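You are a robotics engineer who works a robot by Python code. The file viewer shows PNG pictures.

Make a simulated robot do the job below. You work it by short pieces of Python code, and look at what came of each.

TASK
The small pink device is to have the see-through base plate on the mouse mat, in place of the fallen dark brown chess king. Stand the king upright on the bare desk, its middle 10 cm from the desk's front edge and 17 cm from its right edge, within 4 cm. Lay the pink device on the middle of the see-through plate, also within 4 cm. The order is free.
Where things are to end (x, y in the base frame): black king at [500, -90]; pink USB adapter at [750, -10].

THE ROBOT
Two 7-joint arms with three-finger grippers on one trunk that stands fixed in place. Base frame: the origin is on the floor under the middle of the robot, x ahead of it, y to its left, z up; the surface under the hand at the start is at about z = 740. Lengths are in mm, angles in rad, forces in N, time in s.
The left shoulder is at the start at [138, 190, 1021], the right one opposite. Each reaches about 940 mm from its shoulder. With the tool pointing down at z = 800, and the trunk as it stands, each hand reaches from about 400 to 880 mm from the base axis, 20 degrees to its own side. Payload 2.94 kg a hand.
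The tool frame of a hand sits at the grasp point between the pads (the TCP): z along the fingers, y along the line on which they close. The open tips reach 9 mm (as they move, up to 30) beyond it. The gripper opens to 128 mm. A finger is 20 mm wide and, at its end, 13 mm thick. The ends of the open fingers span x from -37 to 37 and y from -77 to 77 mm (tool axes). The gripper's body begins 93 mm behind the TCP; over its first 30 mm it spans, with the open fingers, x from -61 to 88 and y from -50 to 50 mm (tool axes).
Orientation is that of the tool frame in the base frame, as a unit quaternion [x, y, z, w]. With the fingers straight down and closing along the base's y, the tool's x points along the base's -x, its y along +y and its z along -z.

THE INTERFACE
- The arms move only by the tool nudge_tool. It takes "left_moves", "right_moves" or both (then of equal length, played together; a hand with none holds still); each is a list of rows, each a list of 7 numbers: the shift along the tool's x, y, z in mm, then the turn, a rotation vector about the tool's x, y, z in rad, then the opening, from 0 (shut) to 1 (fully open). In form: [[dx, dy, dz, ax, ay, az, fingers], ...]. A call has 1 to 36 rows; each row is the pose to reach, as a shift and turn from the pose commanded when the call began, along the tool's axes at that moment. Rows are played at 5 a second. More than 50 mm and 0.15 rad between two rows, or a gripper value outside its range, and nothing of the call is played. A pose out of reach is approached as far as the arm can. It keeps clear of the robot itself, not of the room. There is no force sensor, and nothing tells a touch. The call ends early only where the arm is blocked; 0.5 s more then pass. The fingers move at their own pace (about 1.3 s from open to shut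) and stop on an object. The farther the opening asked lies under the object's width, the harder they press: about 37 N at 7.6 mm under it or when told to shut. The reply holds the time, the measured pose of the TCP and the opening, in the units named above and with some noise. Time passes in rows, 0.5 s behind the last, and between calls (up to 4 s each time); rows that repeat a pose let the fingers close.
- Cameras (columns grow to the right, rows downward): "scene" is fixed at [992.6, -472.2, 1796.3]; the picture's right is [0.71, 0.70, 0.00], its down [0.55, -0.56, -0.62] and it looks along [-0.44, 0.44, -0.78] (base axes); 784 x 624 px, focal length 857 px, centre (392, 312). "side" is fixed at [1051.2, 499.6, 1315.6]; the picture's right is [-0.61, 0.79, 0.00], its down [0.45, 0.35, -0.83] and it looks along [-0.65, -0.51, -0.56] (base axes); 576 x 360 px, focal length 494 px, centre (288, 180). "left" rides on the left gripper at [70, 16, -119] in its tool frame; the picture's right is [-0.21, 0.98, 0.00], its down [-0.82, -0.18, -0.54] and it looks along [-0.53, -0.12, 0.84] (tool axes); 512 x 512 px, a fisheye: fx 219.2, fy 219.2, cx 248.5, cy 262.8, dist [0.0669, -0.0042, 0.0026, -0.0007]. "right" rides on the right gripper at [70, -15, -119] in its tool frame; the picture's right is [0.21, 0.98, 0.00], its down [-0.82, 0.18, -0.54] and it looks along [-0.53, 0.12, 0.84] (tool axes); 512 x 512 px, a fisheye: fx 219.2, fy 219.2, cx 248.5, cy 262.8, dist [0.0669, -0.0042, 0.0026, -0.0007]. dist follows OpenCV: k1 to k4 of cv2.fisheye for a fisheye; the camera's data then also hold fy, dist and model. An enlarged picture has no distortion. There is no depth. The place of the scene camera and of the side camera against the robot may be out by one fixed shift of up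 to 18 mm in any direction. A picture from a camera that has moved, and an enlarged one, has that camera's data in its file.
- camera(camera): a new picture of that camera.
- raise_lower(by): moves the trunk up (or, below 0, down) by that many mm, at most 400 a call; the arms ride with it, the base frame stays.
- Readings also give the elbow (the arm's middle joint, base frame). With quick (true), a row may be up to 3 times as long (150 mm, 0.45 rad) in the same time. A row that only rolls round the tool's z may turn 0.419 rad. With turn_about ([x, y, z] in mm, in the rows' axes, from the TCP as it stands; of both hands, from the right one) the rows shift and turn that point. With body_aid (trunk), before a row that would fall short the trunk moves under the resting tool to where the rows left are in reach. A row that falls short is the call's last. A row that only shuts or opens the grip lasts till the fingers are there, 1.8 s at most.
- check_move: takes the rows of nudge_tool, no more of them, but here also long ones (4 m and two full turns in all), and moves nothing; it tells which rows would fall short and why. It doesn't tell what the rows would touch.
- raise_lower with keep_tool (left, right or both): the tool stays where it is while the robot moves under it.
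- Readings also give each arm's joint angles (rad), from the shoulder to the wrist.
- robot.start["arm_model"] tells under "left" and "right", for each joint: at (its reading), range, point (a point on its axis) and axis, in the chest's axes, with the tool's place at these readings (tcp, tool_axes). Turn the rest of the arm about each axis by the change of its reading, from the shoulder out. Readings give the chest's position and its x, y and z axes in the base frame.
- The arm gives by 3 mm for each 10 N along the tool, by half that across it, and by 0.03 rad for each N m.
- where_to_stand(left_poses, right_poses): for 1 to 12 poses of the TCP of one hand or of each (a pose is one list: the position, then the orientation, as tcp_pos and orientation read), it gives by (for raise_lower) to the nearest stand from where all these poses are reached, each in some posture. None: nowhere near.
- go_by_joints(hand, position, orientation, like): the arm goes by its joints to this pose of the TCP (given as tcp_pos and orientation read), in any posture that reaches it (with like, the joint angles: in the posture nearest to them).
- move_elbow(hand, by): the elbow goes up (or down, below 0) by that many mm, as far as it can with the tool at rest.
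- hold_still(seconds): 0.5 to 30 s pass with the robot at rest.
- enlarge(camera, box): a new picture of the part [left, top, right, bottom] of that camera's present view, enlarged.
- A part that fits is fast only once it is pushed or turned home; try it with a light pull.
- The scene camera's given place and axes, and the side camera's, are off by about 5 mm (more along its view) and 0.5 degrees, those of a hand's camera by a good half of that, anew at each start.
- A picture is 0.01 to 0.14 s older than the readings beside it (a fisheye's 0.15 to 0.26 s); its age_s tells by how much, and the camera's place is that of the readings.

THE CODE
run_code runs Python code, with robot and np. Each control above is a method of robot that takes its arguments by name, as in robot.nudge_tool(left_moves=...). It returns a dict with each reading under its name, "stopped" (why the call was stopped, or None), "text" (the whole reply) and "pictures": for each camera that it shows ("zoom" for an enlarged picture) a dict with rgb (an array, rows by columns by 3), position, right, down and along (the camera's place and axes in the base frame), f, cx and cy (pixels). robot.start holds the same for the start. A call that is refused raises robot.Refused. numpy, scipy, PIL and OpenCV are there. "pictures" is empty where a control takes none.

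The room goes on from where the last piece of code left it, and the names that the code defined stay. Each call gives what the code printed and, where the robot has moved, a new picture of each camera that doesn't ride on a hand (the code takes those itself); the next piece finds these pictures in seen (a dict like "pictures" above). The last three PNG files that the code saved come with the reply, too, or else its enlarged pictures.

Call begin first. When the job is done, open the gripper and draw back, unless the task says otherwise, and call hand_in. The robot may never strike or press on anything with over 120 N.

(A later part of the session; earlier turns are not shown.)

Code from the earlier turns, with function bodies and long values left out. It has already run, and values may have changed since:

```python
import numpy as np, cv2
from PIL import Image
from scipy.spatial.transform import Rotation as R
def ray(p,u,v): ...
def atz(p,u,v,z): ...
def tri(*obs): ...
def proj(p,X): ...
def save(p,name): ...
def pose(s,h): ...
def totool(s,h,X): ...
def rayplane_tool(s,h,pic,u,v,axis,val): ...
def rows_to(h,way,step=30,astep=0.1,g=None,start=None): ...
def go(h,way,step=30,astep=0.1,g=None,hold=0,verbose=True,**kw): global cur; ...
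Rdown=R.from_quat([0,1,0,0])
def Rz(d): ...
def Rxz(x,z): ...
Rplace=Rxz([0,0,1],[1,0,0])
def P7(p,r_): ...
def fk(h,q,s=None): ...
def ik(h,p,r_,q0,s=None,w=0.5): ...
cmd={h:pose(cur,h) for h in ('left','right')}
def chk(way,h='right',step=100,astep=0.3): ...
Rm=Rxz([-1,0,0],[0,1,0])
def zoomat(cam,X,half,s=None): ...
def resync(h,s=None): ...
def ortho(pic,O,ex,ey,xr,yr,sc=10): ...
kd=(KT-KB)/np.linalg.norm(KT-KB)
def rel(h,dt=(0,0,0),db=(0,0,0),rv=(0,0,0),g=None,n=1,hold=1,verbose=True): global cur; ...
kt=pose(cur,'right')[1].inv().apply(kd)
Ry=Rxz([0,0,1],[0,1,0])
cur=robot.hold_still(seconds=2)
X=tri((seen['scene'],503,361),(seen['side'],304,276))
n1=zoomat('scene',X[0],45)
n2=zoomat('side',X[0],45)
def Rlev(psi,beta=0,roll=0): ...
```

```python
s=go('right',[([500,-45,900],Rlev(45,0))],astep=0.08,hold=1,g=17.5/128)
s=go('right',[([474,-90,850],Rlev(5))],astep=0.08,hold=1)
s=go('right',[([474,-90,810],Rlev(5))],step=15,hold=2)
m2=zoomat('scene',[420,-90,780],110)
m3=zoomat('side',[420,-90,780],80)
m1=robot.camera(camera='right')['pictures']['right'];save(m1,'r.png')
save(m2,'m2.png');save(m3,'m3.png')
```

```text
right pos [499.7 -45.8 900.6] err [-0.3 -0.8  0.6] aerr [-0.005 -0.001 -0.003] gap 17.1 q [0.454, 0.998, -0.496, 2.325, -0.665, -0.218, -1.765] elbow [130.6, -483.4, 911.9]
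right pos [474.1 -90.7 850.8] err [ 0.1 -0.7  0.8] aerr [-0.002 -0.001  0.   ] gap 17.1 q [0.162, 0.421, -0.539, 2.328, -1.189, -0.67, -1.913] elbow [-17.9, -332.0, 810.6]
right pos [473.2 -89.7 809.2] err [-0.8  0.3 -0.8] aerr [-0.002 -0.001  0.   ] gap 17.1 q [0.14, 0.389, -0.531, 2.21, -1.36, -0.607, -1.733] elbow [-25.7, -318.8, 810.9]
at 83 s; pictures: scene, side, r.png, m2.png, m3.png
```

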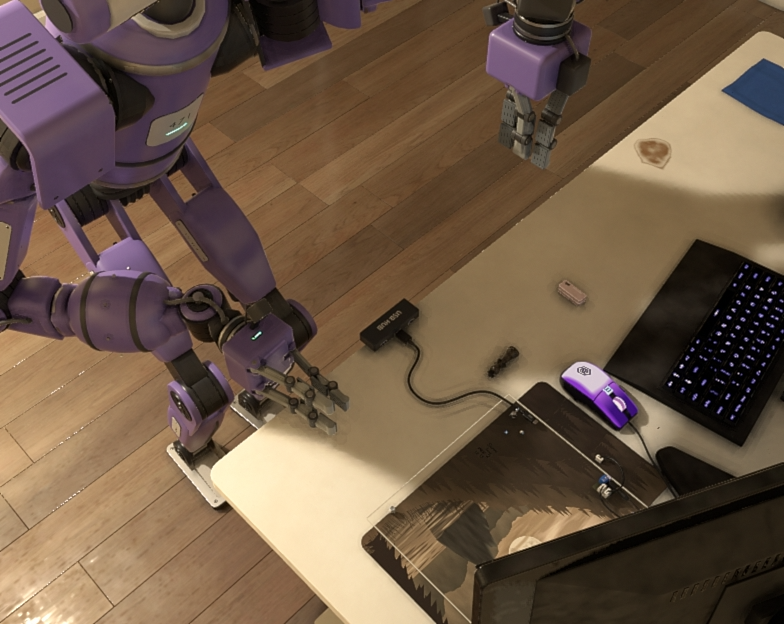

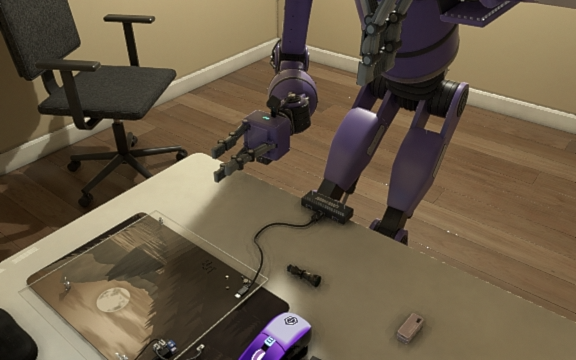

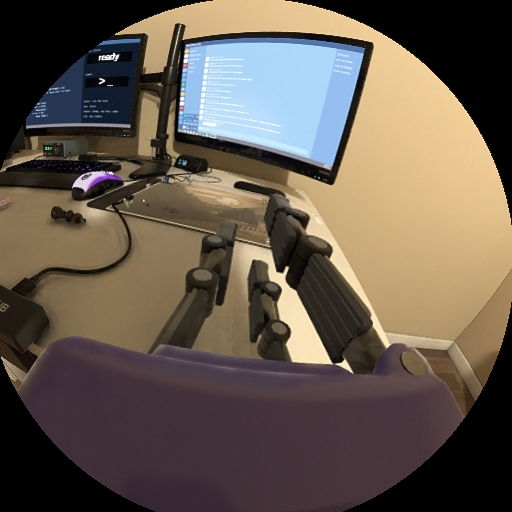

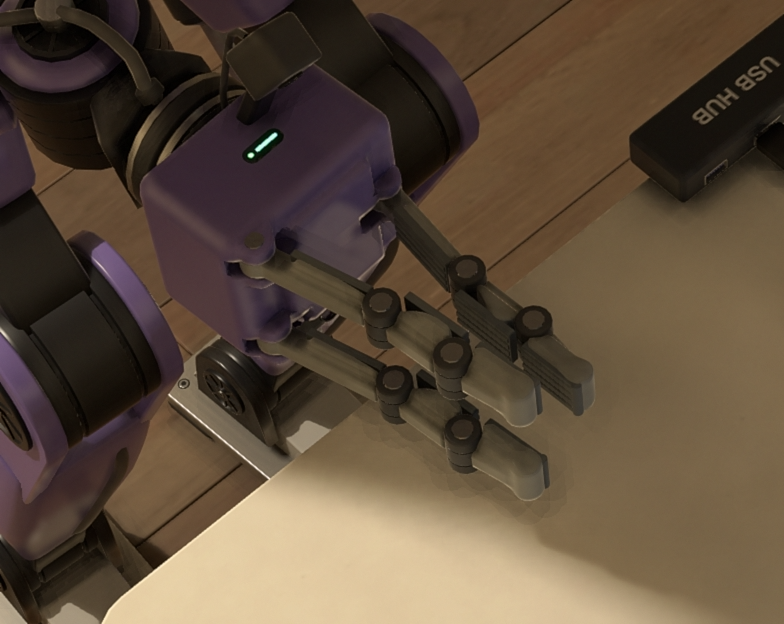

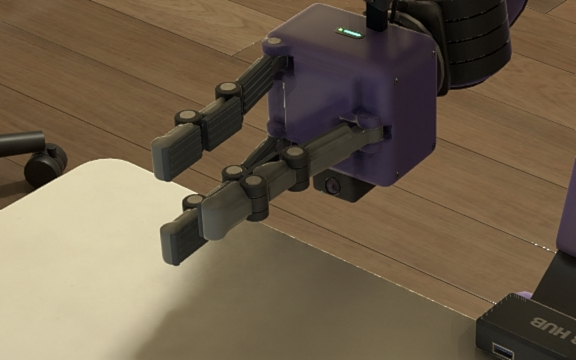

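```python
rel('right',db=(0,0,-24),n=4,hold=2)
zc=785.6
for i in range(8):
    s=rel('right',db=(0,0,-1.2),hold=1);zc-=1.2
    print('   nominal',round(zc,1),(Rlev(5).inv()*pose(s,'right')[1]).as_rotvec().round(4),s['right_joint angles'])
    if s['right_tcp_pos'][2]-zc>2.0 or s['stopped']: break
```

```text
[474.4 -90.2 786.7] moved [  1.2  -0.5 -22.5] asked [  0.   0. -24.] rot [-0.0014  0.0014 -0.0015] gap 17.1 None
[473.4 -90.6 784.6] moved [-1.  -0.4 -2.1] asked [-0.  -0.  -1.2] rot [-0.0001 -0.0014  0.0001] gap 17.1 None
   nominal 784.4 [-0.0038 -0.0015 -0.0014] [0.14, 0.384, -0.532, 2.135, -1.468, -0.593, -1.607]
[473.4 -89.8 783.8] moved [ 0.   0.8 -0.8] asked [-0.   0.  -1.2] rot [0.0014 0.0001 0.0014] gap 16.7 None
   nominal 783.2 [-0.0024 -0.0014  0.0001] [0.138, 0.386, -0.532, 2.131, -1.478, -0.593, -1.593]
[473.8 -89.  782.9] moved [ 0.4  0.8 -0.9] asked [ 0.   0.  -1.2] rot [-0.0028  0.0028 -0.0001] gap 17.3 None
   nominal 782.0 [-0.0052  0.0014 -0.0001] [0.138, 0.386, -0.532, 2.128, -1.482, -0.593, -1.59]
[473.1 -90.2 779.8] moved [-0.7 -1.2 -3.1] asked [-0.   0.  -1.2] rot [ 0.0014 -0.0028  0.0015] gap 17.3 None
   nominal 780.8 [-0.0038 -0.0014  0.0015] [0.14, 0.386, -0.532, 2.122, -1.489, -0.593, -1.581]
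[473.5 -89.7 779.9] moved [0.4 0.5 0.1] asked [ 0.   0.  -1.2] rot [ 0.      0.0027 -0.0029] gap 17.3 None
   nominal 779.6 [-0.0038  0.0014 -0.0015] [0.14, 0.386, -0.534, 2.119, -1.494, -0.593, -1.576]
[473.5 -90.1 779.2] moved [ 0.  -0.4 -0.7] asked [-0.  -0.  -1.2] rot [0. 0. 0.] gap 17.3 None
   nominal 778.4 [-0.0038  0.0014 -0.0015] [0.14, 0.386, -0.534, 2.115, -1.497, -0.593, -1.571]
[472.9 -88.7 776.7] moved [-0.6  1.4 -2.5] asked [-0.  -0.  -1.2] rot [-0.0014  0.0001  0.0014] gap 17.3 None
   nominal 777.2 [-0.0052  0.0014 -0.0001] [0.14, 0.386, -0.534, 2.112, -1.503, -0.593, -1.566]
[474.4 -89.6 777.5] moved [ 1.5 -0.9  0.8] asked [-0.   0.  -1.2] rot [ 0.0014 -0.0029 -0.0013] gap 17.3 None
   nominal 776.0 [-0.0038 -0.0015 -0.0014] [0.141, 0.384, -0.534, 2.11, -1.503, -0.595, -1.567]
at 90 s; pictures: scene, side
```

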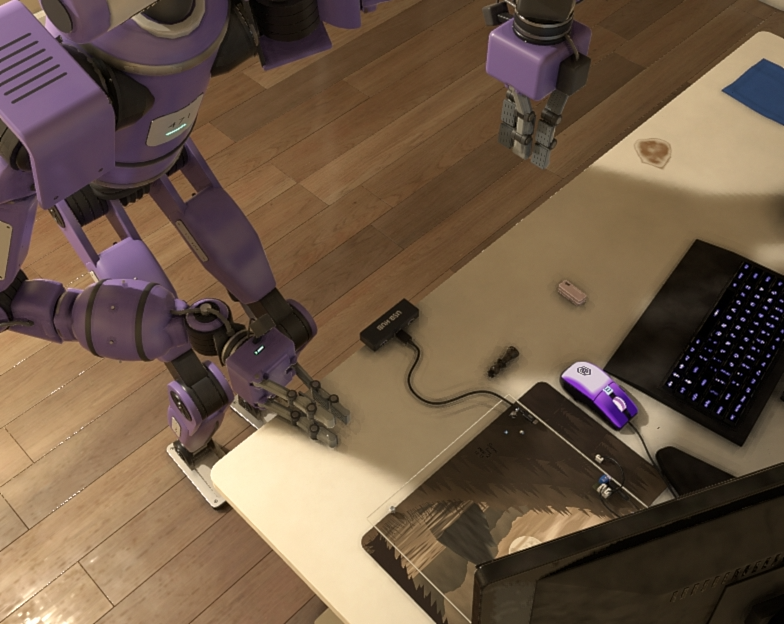

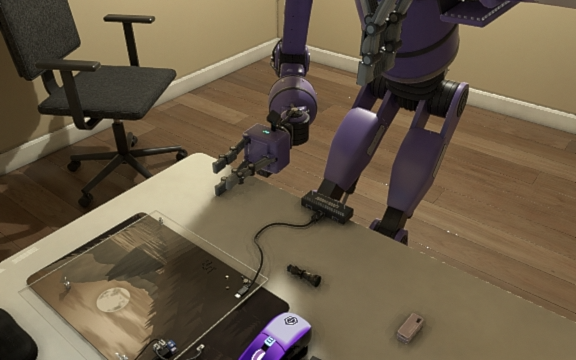

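```python
s=rel('right',db=(0,0,-1.2),hold=1);zc-=1.2
print('   nominal',round(zc,1),(Rlev(5).inv()*pose(s,'right')[1]).as_rotvec().round(4),s['right_joint angles'])
m2=zoomat('scene',[440,-90,760],60)
m3=zoomat('side',[440,-90,760],50)
s=rel('right',db=(0,0,5),hold=1);zc+=5
print('   nominal',round(zc,1),(Rlev(5).inv()*pose(s,'right')[1]).as_rotvec().round(4),s['right_joint angles'])
s=rel('right',db=(0,0,70),n=4,hold=1)
```

```text
[474.4 -89.6 777.5] moved [0. 0. 0.] asked [-0.   0.  -1.2] rot [-0.      0.0028 -0.0001] gap 17.3 None
   nominal 774.8 [-0.0038  0.0014 -0.0015] [0.141, 0.384, -0.534, 2.108, -1.504, -0.595, -1.566]
[473.7 -89.8 780.7] moved [-0.7 -0.2  3.2] asked [0. 0. 5.] rot [ 0.0014 -0.0028  0.0015] gap 17.3 None
   nominal 779.8 [-0.0024 -0.0014  0.0001] [0.14, 0.384, -0.534, 2.119, -1.489, -0.593, -1.581]
[473.7 -90.  850.4] moved [ 0.  -0.2 69.7] asked [-0. -0. 70.] rot [-0.0028  0.0028 -0.0001] gap 17.3 None
at 95 s; pictures: scene, side, 141_zoom.png, 143_zoom.png
```

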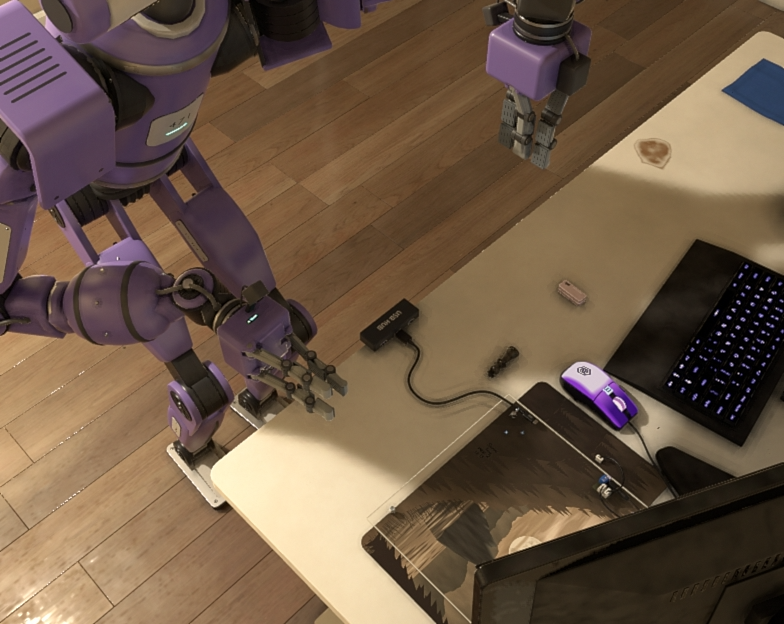

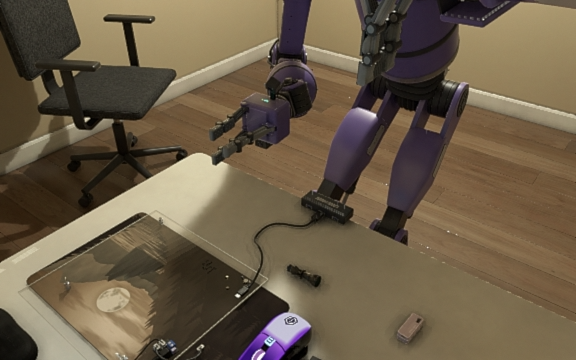

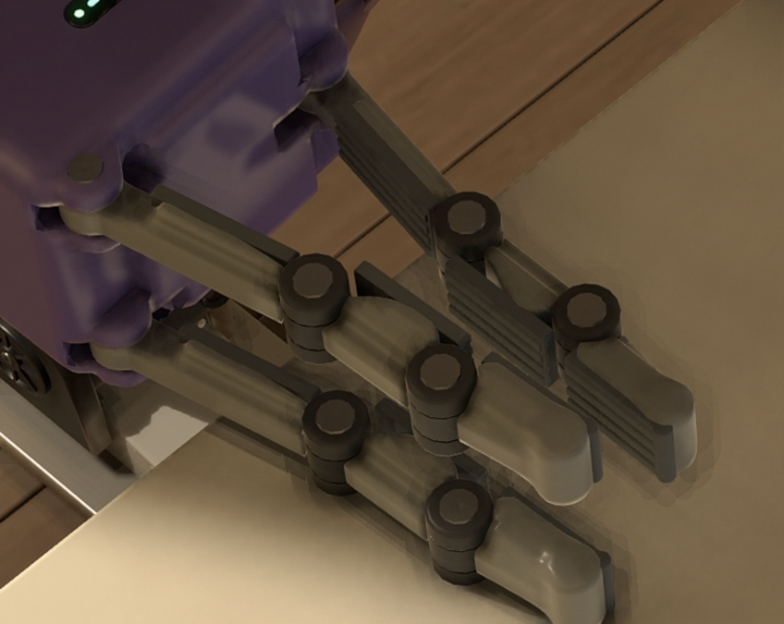

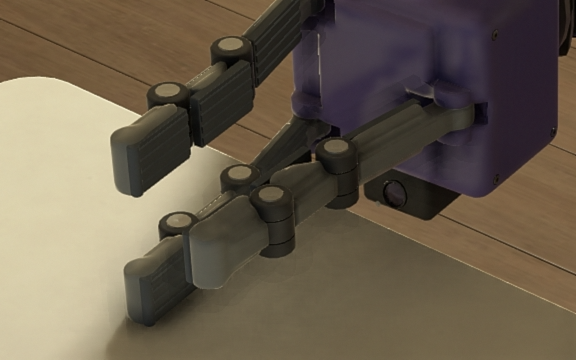

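```python
resync('left');resync('right')
s=go('left',[([500,470,1107],Rdown)],g=0.3,hold=1)
Bf=tri((n1,505,243),(n2,391,212));Tf=tri((n1,284,458),(n2,198,125));print(Bf,Tf)
bias=np.array([-4.5,0,6.5])
KB=Bf[0]+bias;KT=Tf[0]+bias;kd=(KT-KB)/np.linalg.norm(KT-KB);print(KB,KT,kd)
yaw=np.degrees(np.arctan2(-kd[1],-kd[0]));print(yaw)
def Rd(y): return Rz(y)*Rdown
route=[([500,-45,860],Rlev(45)),([540,-20,860],Rlev(75,45)),([560,20,860],Rd(-105)),([570,100,860],Rd(-180)),([580,150,860],Rd(yaw)),([586,170,770],Rd(yaw))]
chk(route,step=50,astep=0.19)
```

```text
left pos [ 500.3  469.5 1108.2] err [ 0.3 -0.5  1.2] aerr [ 0.002 -0.002  0.   ] gap 38.0 q [1.689, 1.922, -0.841, 1.669, -1.258, 1.815, -2.85] elbow [181.8, 534.1, 1252.4]
(array([590.3, 198.6, 744.9]), [4.0, 4.0]) (array([591.2, 139.3, 740.4]), [3.4, 3.4])
[585.8 198.6 751.4] [586.7 139.3 746.9] [ 0.01513182 -0.99701892 -0.07565911]
90.8695150556286
32 every row is in reach
at 101 s; pictures: scene, side
```

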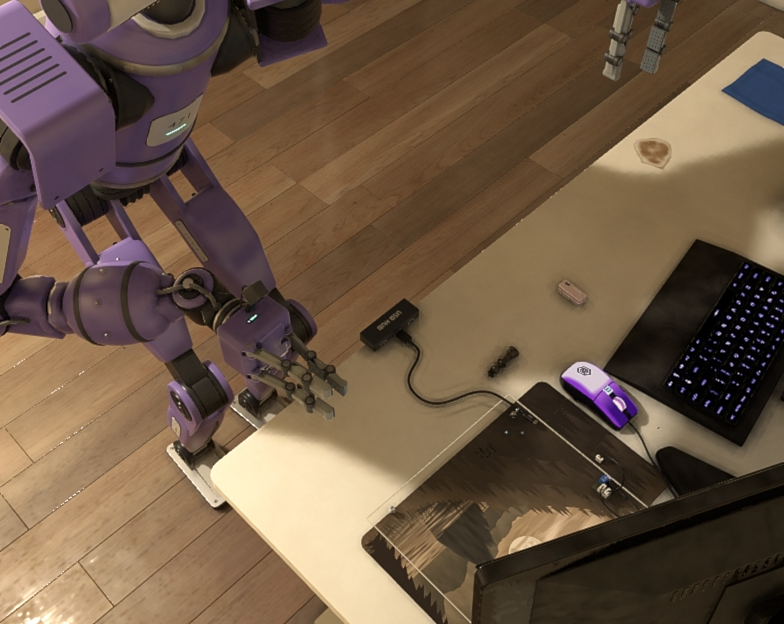

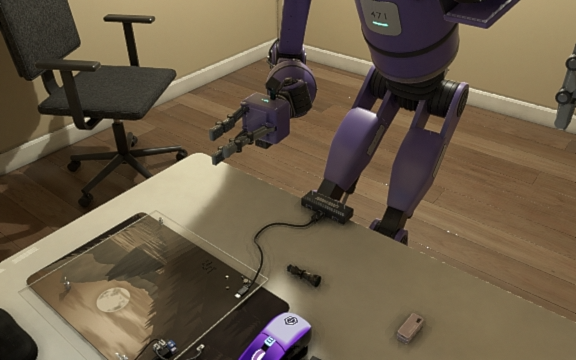

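```python
for w in route[:-1]:
    s=go('right',[w],astep=0.1,g=0.45)
    if s['stopped']: break
resync('right')
Kc=(KB+KT)/2
k1=zoomat('right',Kc,45)
```

```text
right pos [500.4 -45.4 860.7] err [ 0.4 -0.4  0.7] aerr [-0.005 -0.002  0.004] gap 57.2 q [0.393, 0.883, -0.464, 2.227, -0.791, -0.098, -1.731] elbow [103.0, -461.6, 875.7]
right pos [541.  -19.8 860.8] err [1.  0.2 0.8] aerr [-0.003  0.001  0.006] gap 57.2 q [2.41, 1.192, -2.344, 2.091, 0.319, 0.042, -1.93] elbow [389.3, -395.4, 1269.6]
right pos [559.7  20.7 860.1] err [-0.3  0.7  0.1] aerr [ 0.001 -0.002  0.005] gap 57.2 q [2.292, 0.815, -1.829, 1.752, -1.377, 1.131, 0.037] elbow [458.7, -274.1, 1236.1]
right pos [569.6  99.9 860.6] err [-0.4 -0.1  0.6] aerr [ 0.    -0.006  0.006] gap 57.2 q [2.344, 0.595, -1.859, 1.548, -1.265, 1.115, 1.333] elbow [467.3, -189.2, 1240.0]
right pos [579.6 149.7 859.7] err [-0.4 -0.3 -0.3] aerr [-0.003 -0.     0.004] gap 56.9 q [2.447, 0.412, -2.016, 1.37, -1.04, 1.026, 2.786] elbow [457.7, -118.1, 1257.8]
at 117 s; pictures: scene, side, 159_zoom.png
```

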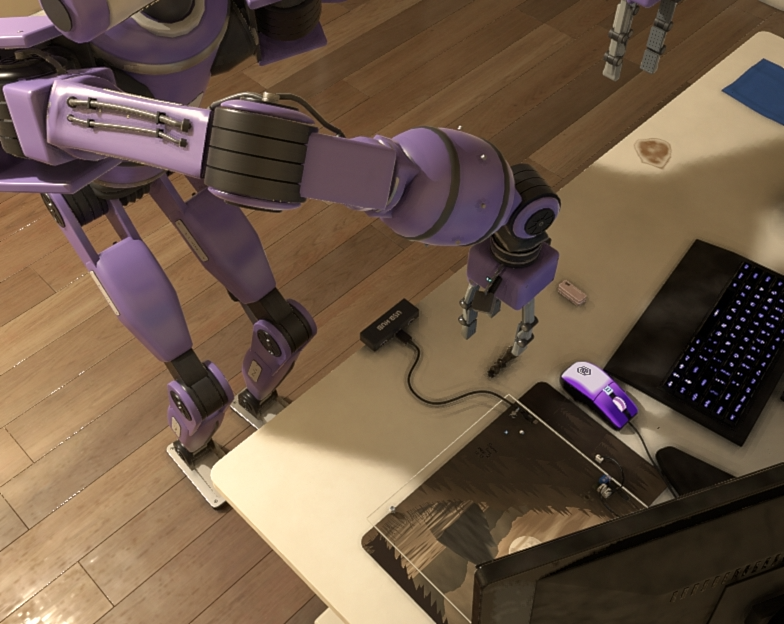

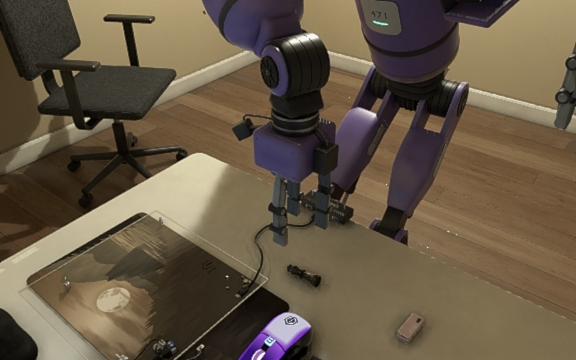

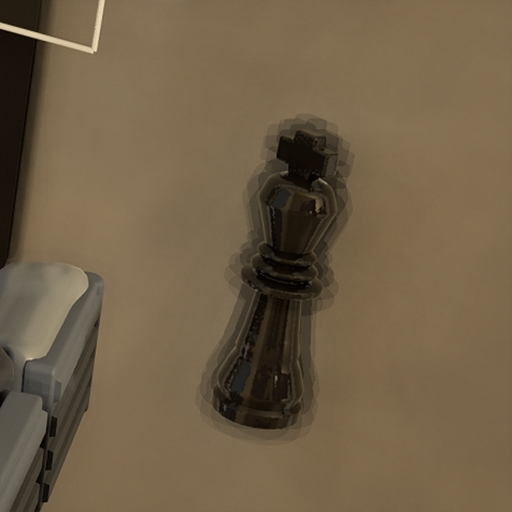

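```python
s=go('right',[([575,228,835],Rd(yaw))],hold=3)
k2=zoomat('right',Kc,45)
kn=np.cross([0,0,1],kd);kn/=np.linalg.norm(kn)
KB[2]=749.7;KT[2]=747.3;kd=(KT-KB)/np.linalg.norm(KT-KB)
Image.fromarray(np.vstack([ortho(p,KB,kd,kn,(-10,75),(-15,15)) for p in (k1,k2)])).save('o.png')
print(kn,k2['position'])
```

```text
right pos [576.7 228.7 834.3] err [ 1.7  0.7 -0.7] aerr [ 0.001  0.001 -0.   ] gap 57.4 q [2.386, 0.188, -1.981, 1.1, -1.019, 1.084, 2.775] elbow [444.9, -48.1, 1216.9]
[ 0.99988485  0.01517532 -0.        ] [592.3 159.  953.8]
at 119 s; pictures: scene, side, o.png
```

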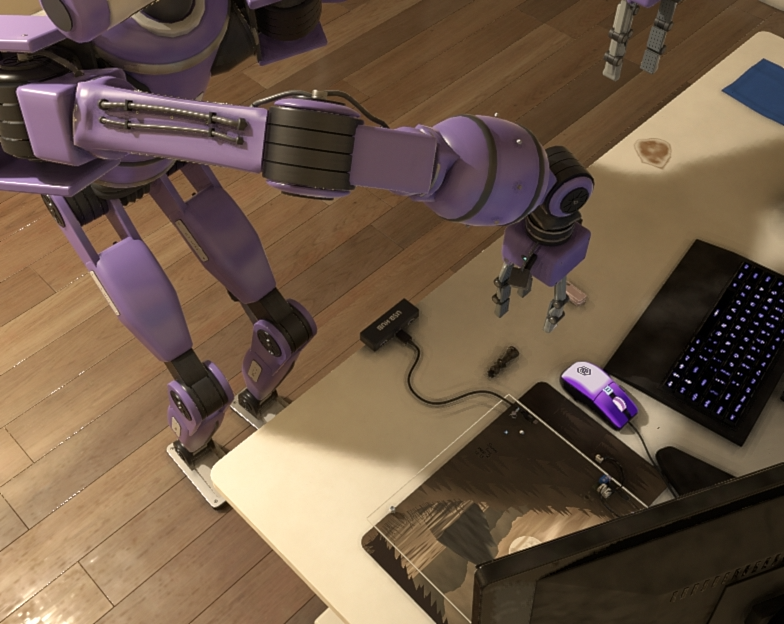

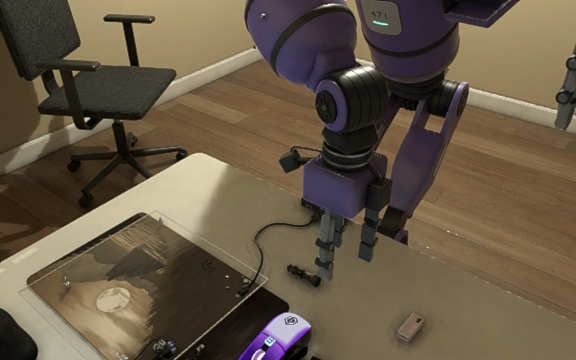

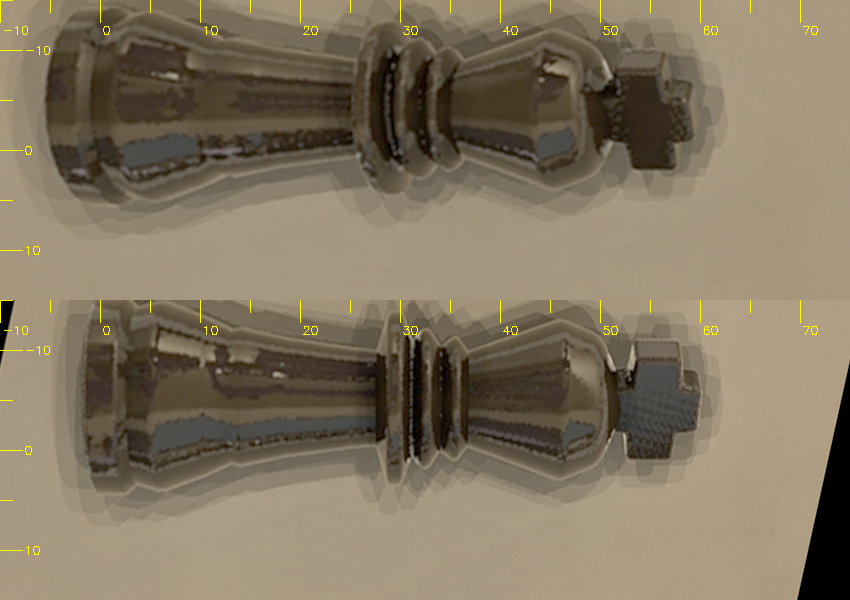

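```python
KB2=KB+kd*(-1.5)+kn*(-5.7);KT2=KB+kd*60+kn*(-4.8)
KB,KT=KB2,KT2;kd=(KT-KB)/np.linalg.norm(KT-KB);kn=np.cross([0,0,1],kd);kn/=np.linalg.norm(kn)
yaw=np.degrees(np.arctan2(-kd[1],-kd[0]));print(KB,KT,yaw)
Rg=Rz(yaw+2.2)*Rdown*R.from_rotvec([0,-np.radians(2.2),0])
tx,ty,tz=Rg.as_matrix().T
Kc=KB+kd*29.5
G=Kc+tx*1.5+ty*1.0-tz*21
print(G)
resync('right')
s=go('right',[(G+[0,0,50],Rg)],g=32/128,hold=2)
resync('right')
s=go('right',[(G+[0,0,10],Rg)],step=10,hold=3)
m1=zoomat('right',Kc,55)
m2=zoomat('scene',Kc+[0,0,10],45)
m3=zoomat('side',Kc+[0,0,10],45)
```

```text
[580.077912   200.01210139 749.76065163] [581.91032719 138.58313026 747.27393478] 91.70861615359443
[580.11623092 168.18148457 769.49490347]
right pos [578.3 168.6 820.1] err [-1.8  0.4  0.6] aerr [0.006 0.    0.007] gap 32.0 q [2.379, 0.361, -2.021, 1.326, -1.082, 0.956, 2.758] elbow [464.2, -105.9, 1228.2]
right pos [580.3 168.4 780.4] err [0.2 0.2 0.9] aerr [-0.003  0.    -0.001] gap 32.0 q [2.309, 0.323, -2.04, 1.271, -1.107, 0.925, 2.735] elbow [465.6, -97.2, 1201.0]
at 123 s; pictures: scene, side, 170_zoom.png, 172_zoom.png, 174_zoom.png
```

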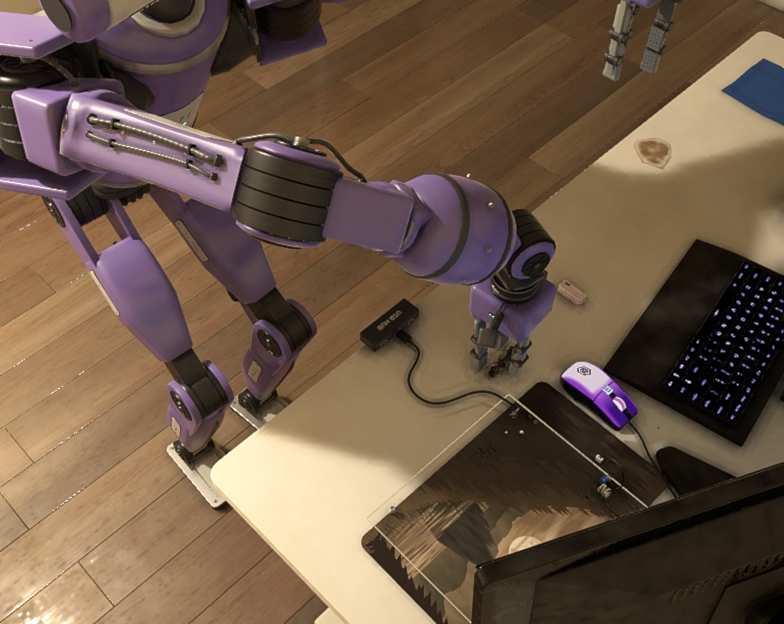

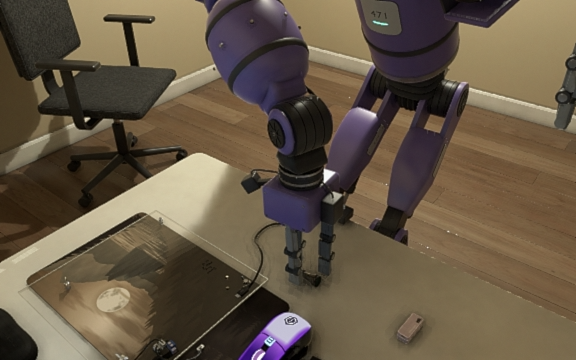

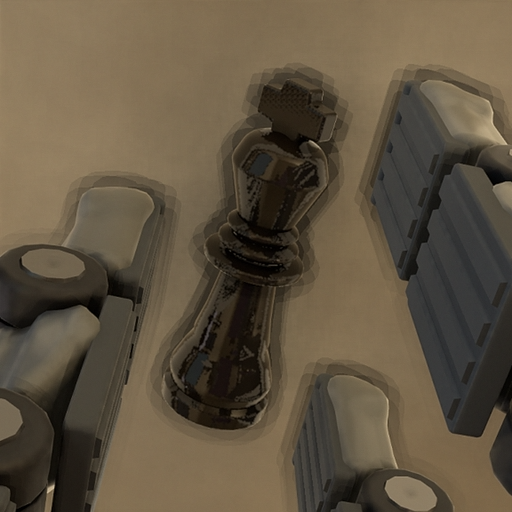

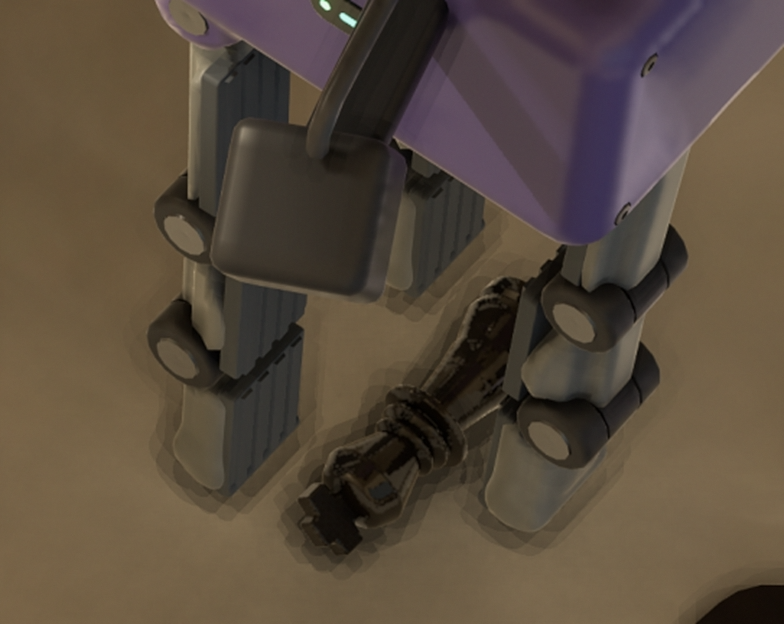

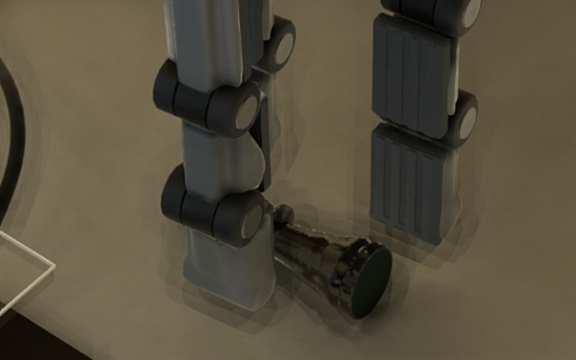

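```python
def zfk(h,s): return fk(h,s[h+'_joint angles'],s)[0]
z0=cur['right_tcp_pos'][2];zc=z0
print(zfk('right',cur))
rel('right',db=(0,0,-6),n=2,hold=2,g=26/128);zc-=6
for i in range(7):
    s=rel('right',db=(0,0,-1.2),hold=1);zc-=1.2
    print('   nominal',round(zc,1),zfk('right',s).round(1),s['right_joint angles'])
    if s['right_tcp_pos'][2]-zc>1.8 or s['stopped']: break
m1=zoomat('right',Kc,55)
m2=zoomat('scene',Kc+[0,0,10],45)
m3=zoomat('side',Kc+[0,0,10],45)
```

```text
[579.79218008 168.35136469 780.64265614]
[581.  168.  772.9] moved [ 0.7 -0.4 -7.5] asked [-0. -0. -6.] rot [0. 0. 0.] gap 25.9 None
[580.2 168.3 772.7] moved [-0.8  0.3 -0.2] asked [-0.  -0.  -1.2] rot [0. 0. 0.] gap 25.9 None
   nominal 773.2 [580.7 168.4 773.6] [2.297, 0.316, -2.044, 1.26, -1.112, 0.918, 2.733]
[581.1 168.  770.9] moved [ 0.9 -0.3 -1.8] asked [-0.  -0.  -1.2] rot [0. 0. 0.] gap 25.9 None
   nominal 772.0 [580.5 168.4 772. ] [2.295, 0.314, -2.046, 1.258, -1.112, 0.916, 2.731]
[581.1 169.6 770.3] moved [ 0.   1.6 -0.6] asked [-0.  -0.  -1.2] rot [-0.0015  0.0014  0.    ] gap 25.9 None
   nominal 770.8 [580.2 168.3 771.2] [2.293, 0.312, -2.046, 1.255, -1.112, 0.918, 2.731]
[581.  169.7 770.2] moved [-0.1  0.1 -0.1] asked [ 0.  -0.  -1.2] rot [-0.0015  0.0014  0.    ] gap 25.9 None
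   nominal 769.6 [580.6 167.8 771.1] [2.292, 0.311, -2.046, 1.251, -1.11, 0.922, 2.73]
[580.7 169.8 769.9] moved [-0.3  0.1 -0.3] asked [-0.  -0.  -1.2] rot [ 0.0012  0.0043 -0.0028] gap 25.9 None
   nominal 768.4 [581.4 168.4 771.3] [2.292, 0.307, -2.044, 1.246, -1.11, 0.927, 2.728]
[580.8 169.8 769.8] moved [ 0.1  0.  -0.1] asked [ 0.   0.  -1.2] rot [-0.0042  0.0013  0.0029] gap 25.9 None
   nominal 767.2 [580.4 168.6 770.2] [2.29, 0.305, -2.044, 1.244, -1.108, 0.929, 2.726]
at 127 s; pictures: scene, side, 184_zoom.png, 186_zoom.png, 188_zoom.png
```

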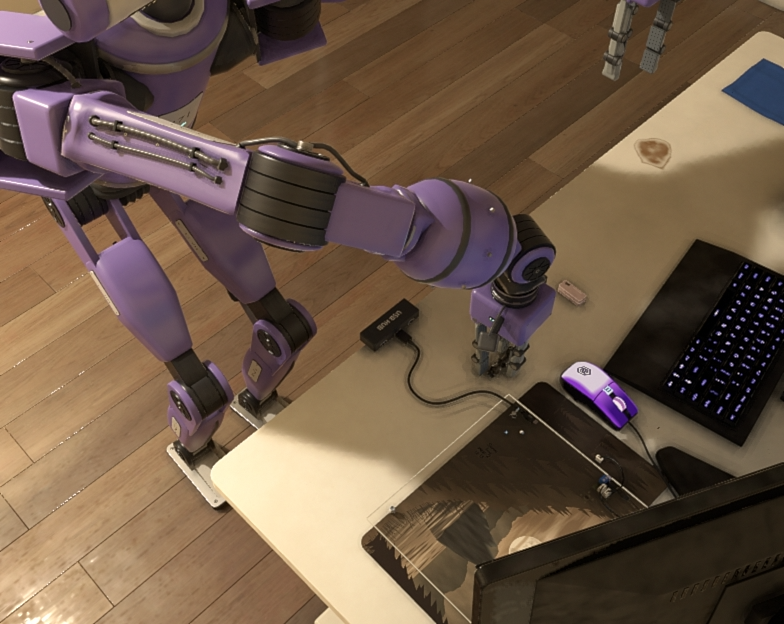

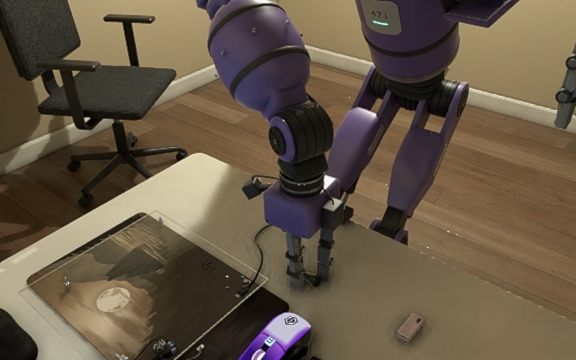

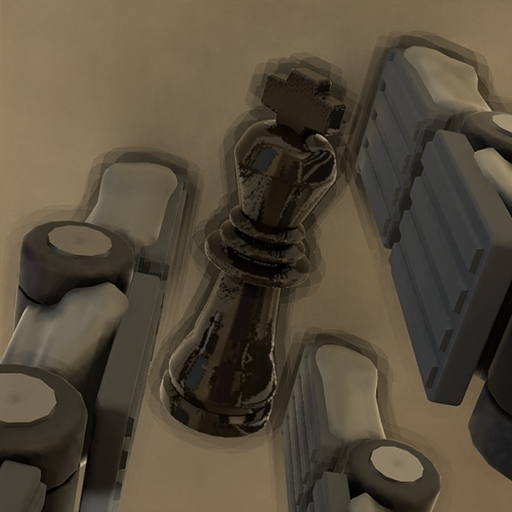

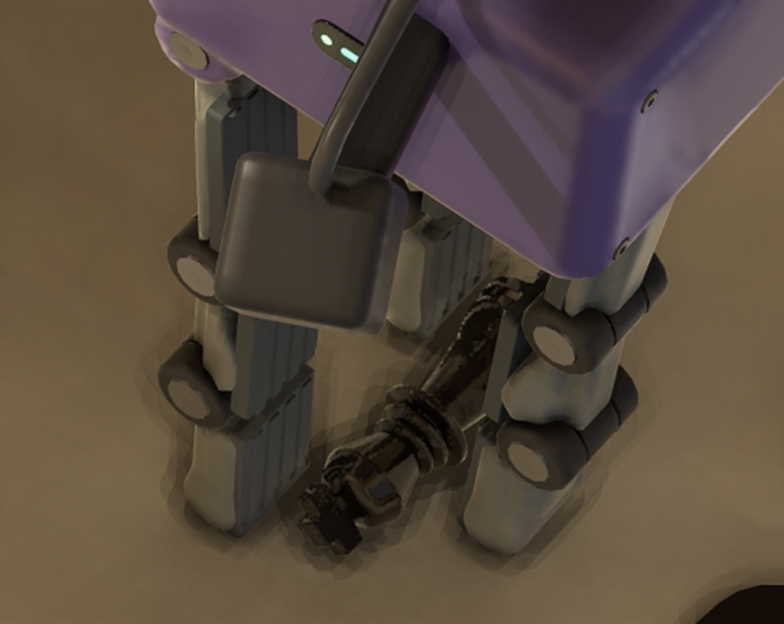

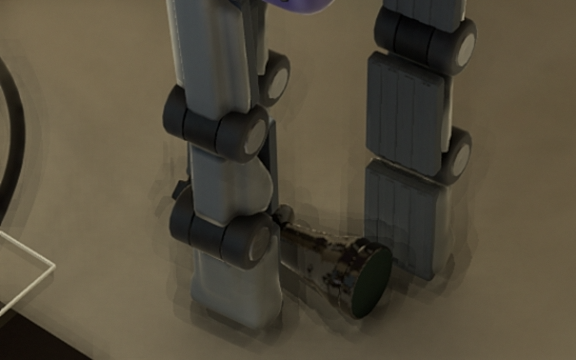

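```python
s=rel('right',db=(0,0,3.2),hold=2)
m1=zoomat('right',Kc,55)
m2=zoomat('scene',Kc+[0,0,10],35)
m3=zoomat('side',Kc+[0,0,10],35)
p_,r_=pose(s,'right');tx,ty,tz=r_.as_matrix().T
Image.fromarray(np.vstack([ortho(m1,p_+tz*zz,tx,ty,(-45,45),(-22,22)) for zz in (21.7,29)])).save('o.png')
save(m2,'m2.png');save(m3,'m3.png')
```

```text
[581.1 169.6 770.2] moved [ 0.3 -0.2  0.4] asked [-0.   0.   3.2] rot [ 0.0016 -0.007  -0.0014] gap 25.9 None
at 128 s; pictures: scene, side, o.png, m2.png, m3.png
```

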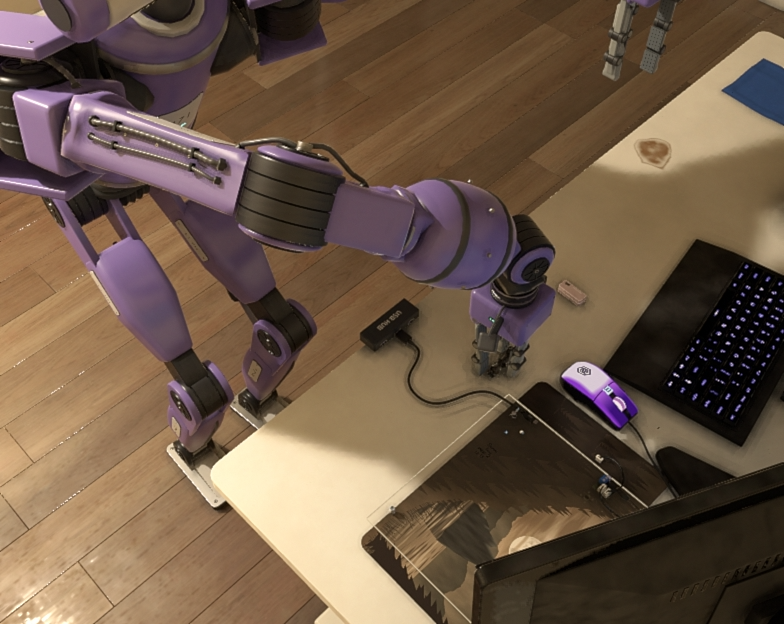

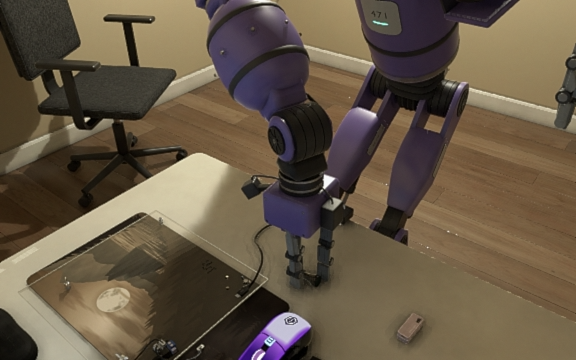

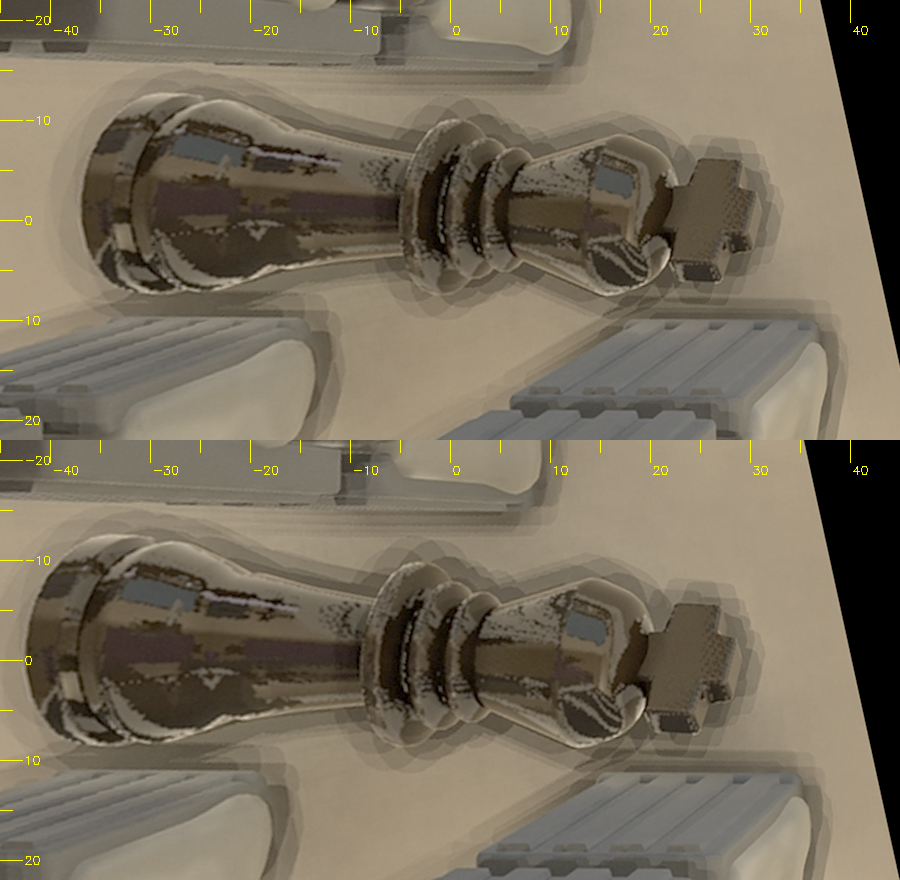

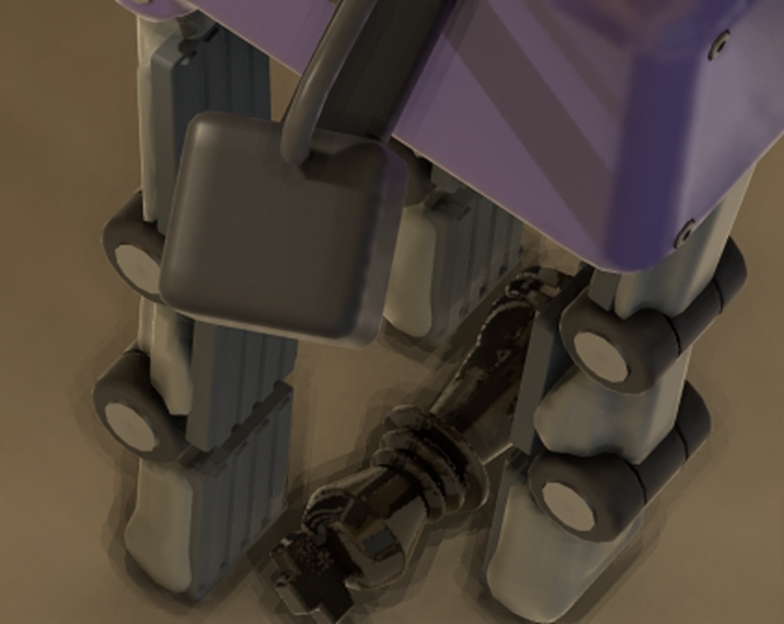

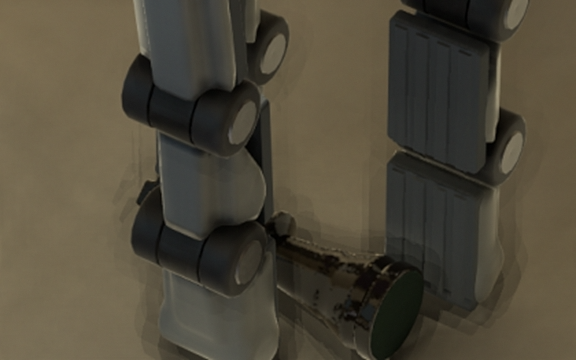

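```python
rel('right',dt=(-0.9,0,-0.3),g=20.5/128,hold=2)
rel('right',dt=(0,0,0.8),g=12.5/128,hold=4)
def inhand(name='o.png'):
    global m1
    p_,r_=pose(cur,'right');tx,ty,tz=r_.as_matrix().T
    m1=robot.enlarge(camera='right',box=BOX)['pictures']['zoom']
    return ortho(m1,p_+tz*21.2,tx,ty,(-45,45),(-18,18))
pp=robot.camera(camera='right')['pictures']['right'];u,v=proj(pp,Kc);BOX=[int(u-55),int(v-55),int(u+55),int(v+55)]
i0=inhand()
rel('right',db=(0,0,15),n=4,hold=2)
i1=inhand()
cur=robot.hold_still(seconds=8);print(cur['right_finger_gap'])
i2=inhand()
Image.fromarray(np.vstack([i0,i1,i2])).save('o.png');save(m1,'m1.png')
```

```text
[582.8 169.  770.2] moved [ 1.7 -0.6  0. ] asked [-0.1  0.9  0.3] rot [-0.0003  0.0085  0.    ] gap 20.9 None
[580.2 168.5 769.6] moved [-2.6 -0.5 -0.6] asked [-0.   0.  -0.8] rot [ 0.003  -0.0056 -0.0015] gap 17.3 None
[581.8 168.6 783.7] moved [ 1.6  0.1 14.1] asked [-0.  0. 15.] rot [-0.0013 -0.0043  0.    ] gap 17.3 None
17.3
at 140 s; pictures: scene, side, o.png, m1.png
```

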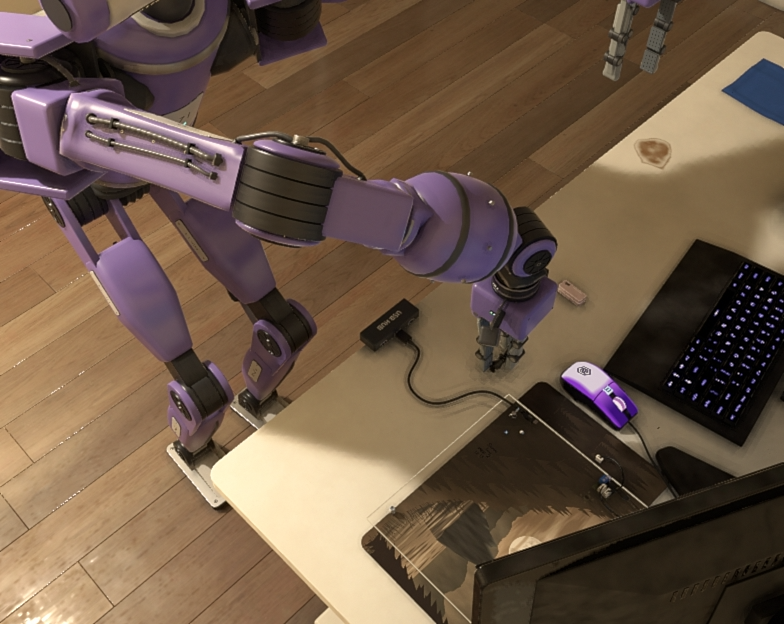

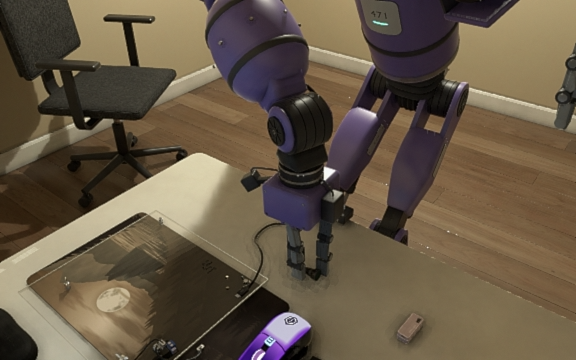

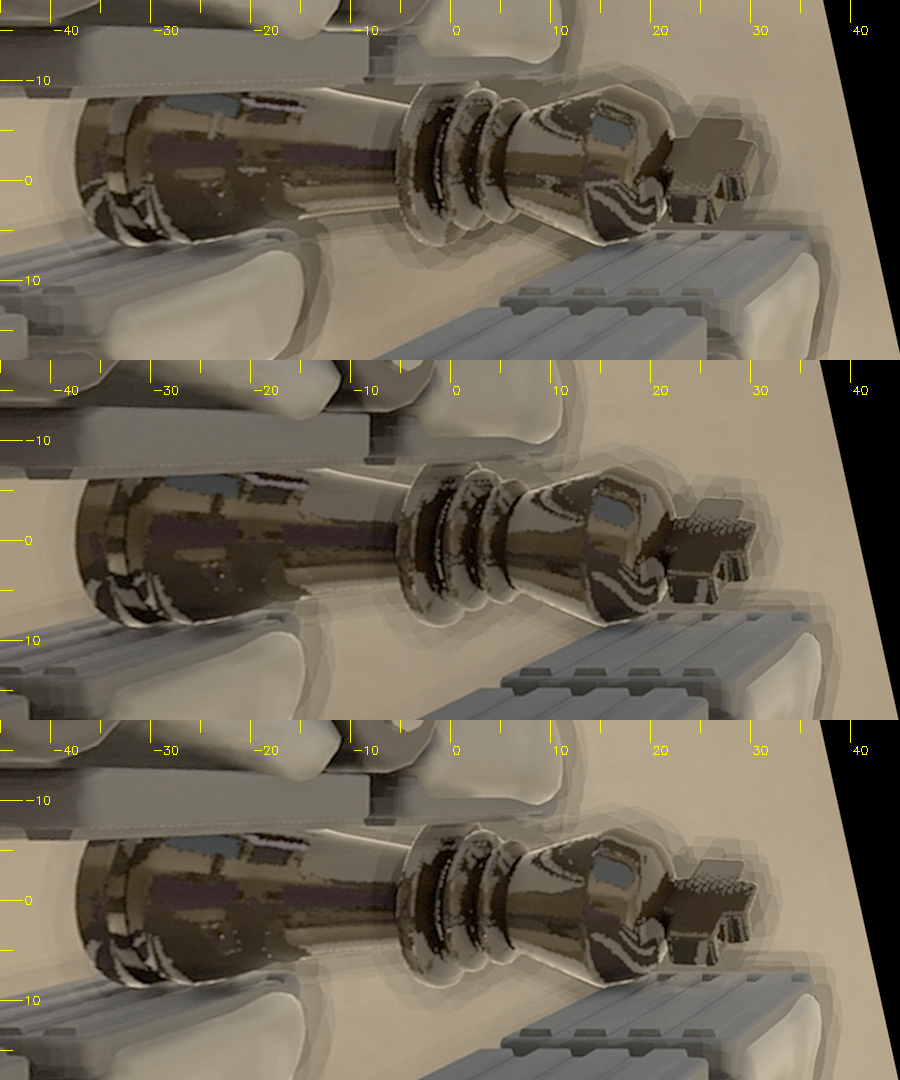

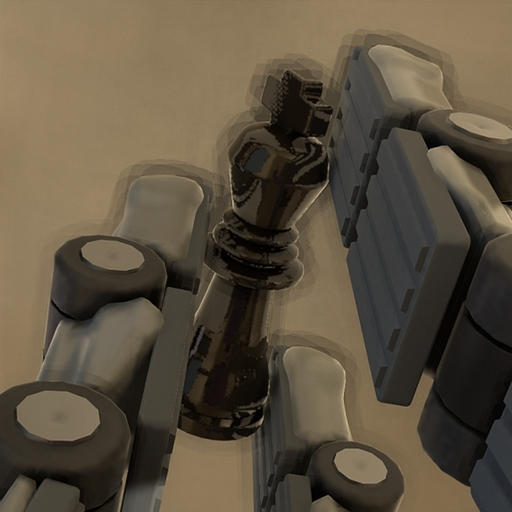

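```python
resync('right')
chk([([575,160,805],cmd['right'][1]),([560,90,805],Rd(180)),([550,20,805],Rd(-90)),([530,0,840],Rlev(95,45)),([510,0,860],Rlev(90,0)),([500,-45,860],Rlev(45)),([474,-90,830],Rlev(5)),([474,-90,780],Rlev(5))],step=60,astep=0.25)
ims=[]
for w in [([575,160,805],cmd['right'][1]),([560,90,805],Rd(180)),([550,20,805],Rd(-90))]:
    s=go('right',[w],step=10,astep=0.06,hold=1)
    ims.append(inhand())
    if s['stopped'] or s['right_finger_gap']<16.3: break
Image.fromarray(np.vstack(ims)).save('o.png')
```

```text
30 right hand would fall short: row 18, 19, 20, 21, 22, 23 (row 18: joint 3, 7 at its end (1 is at the shoulder); short by 5.0 mm and 1.641 rad; another posture of the arm reaches the last pose; with body_aid the robot looks for a place from which the rows are in reach)
right pos [575.1 160.6 805.1] err [0.1 0.6 0.1] aerr [0. 0. 0.] gap 17.3 q [2.358, 0.372, -2.032, 1.349, -1.1, 0.935, 2.756] elbow [464.9, -109.0, 1223.2]
right pos [557.9  89.8 805.9] err [-2.1 -0.2  0.9] aerr [ 0.002 -0.004 -0.002] gap 17.3 q [2.295, 0.565, -1.944, 1.573, -1.321, 1.002, 1.37] elbow [473.4, -187.1, 1221.2]
right pos [548.6  20.9 806. ] err [-1.4  0.9  1. ] aerr [0.    0.    0.003] gap 17.3 q [2.218, 0.763, -1.894, 1.749, -1.466, 1.031, -0.173] elbow [468.7, -260.6, 1214.1]
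at 153 s; pictures: scene, side, o.png
```

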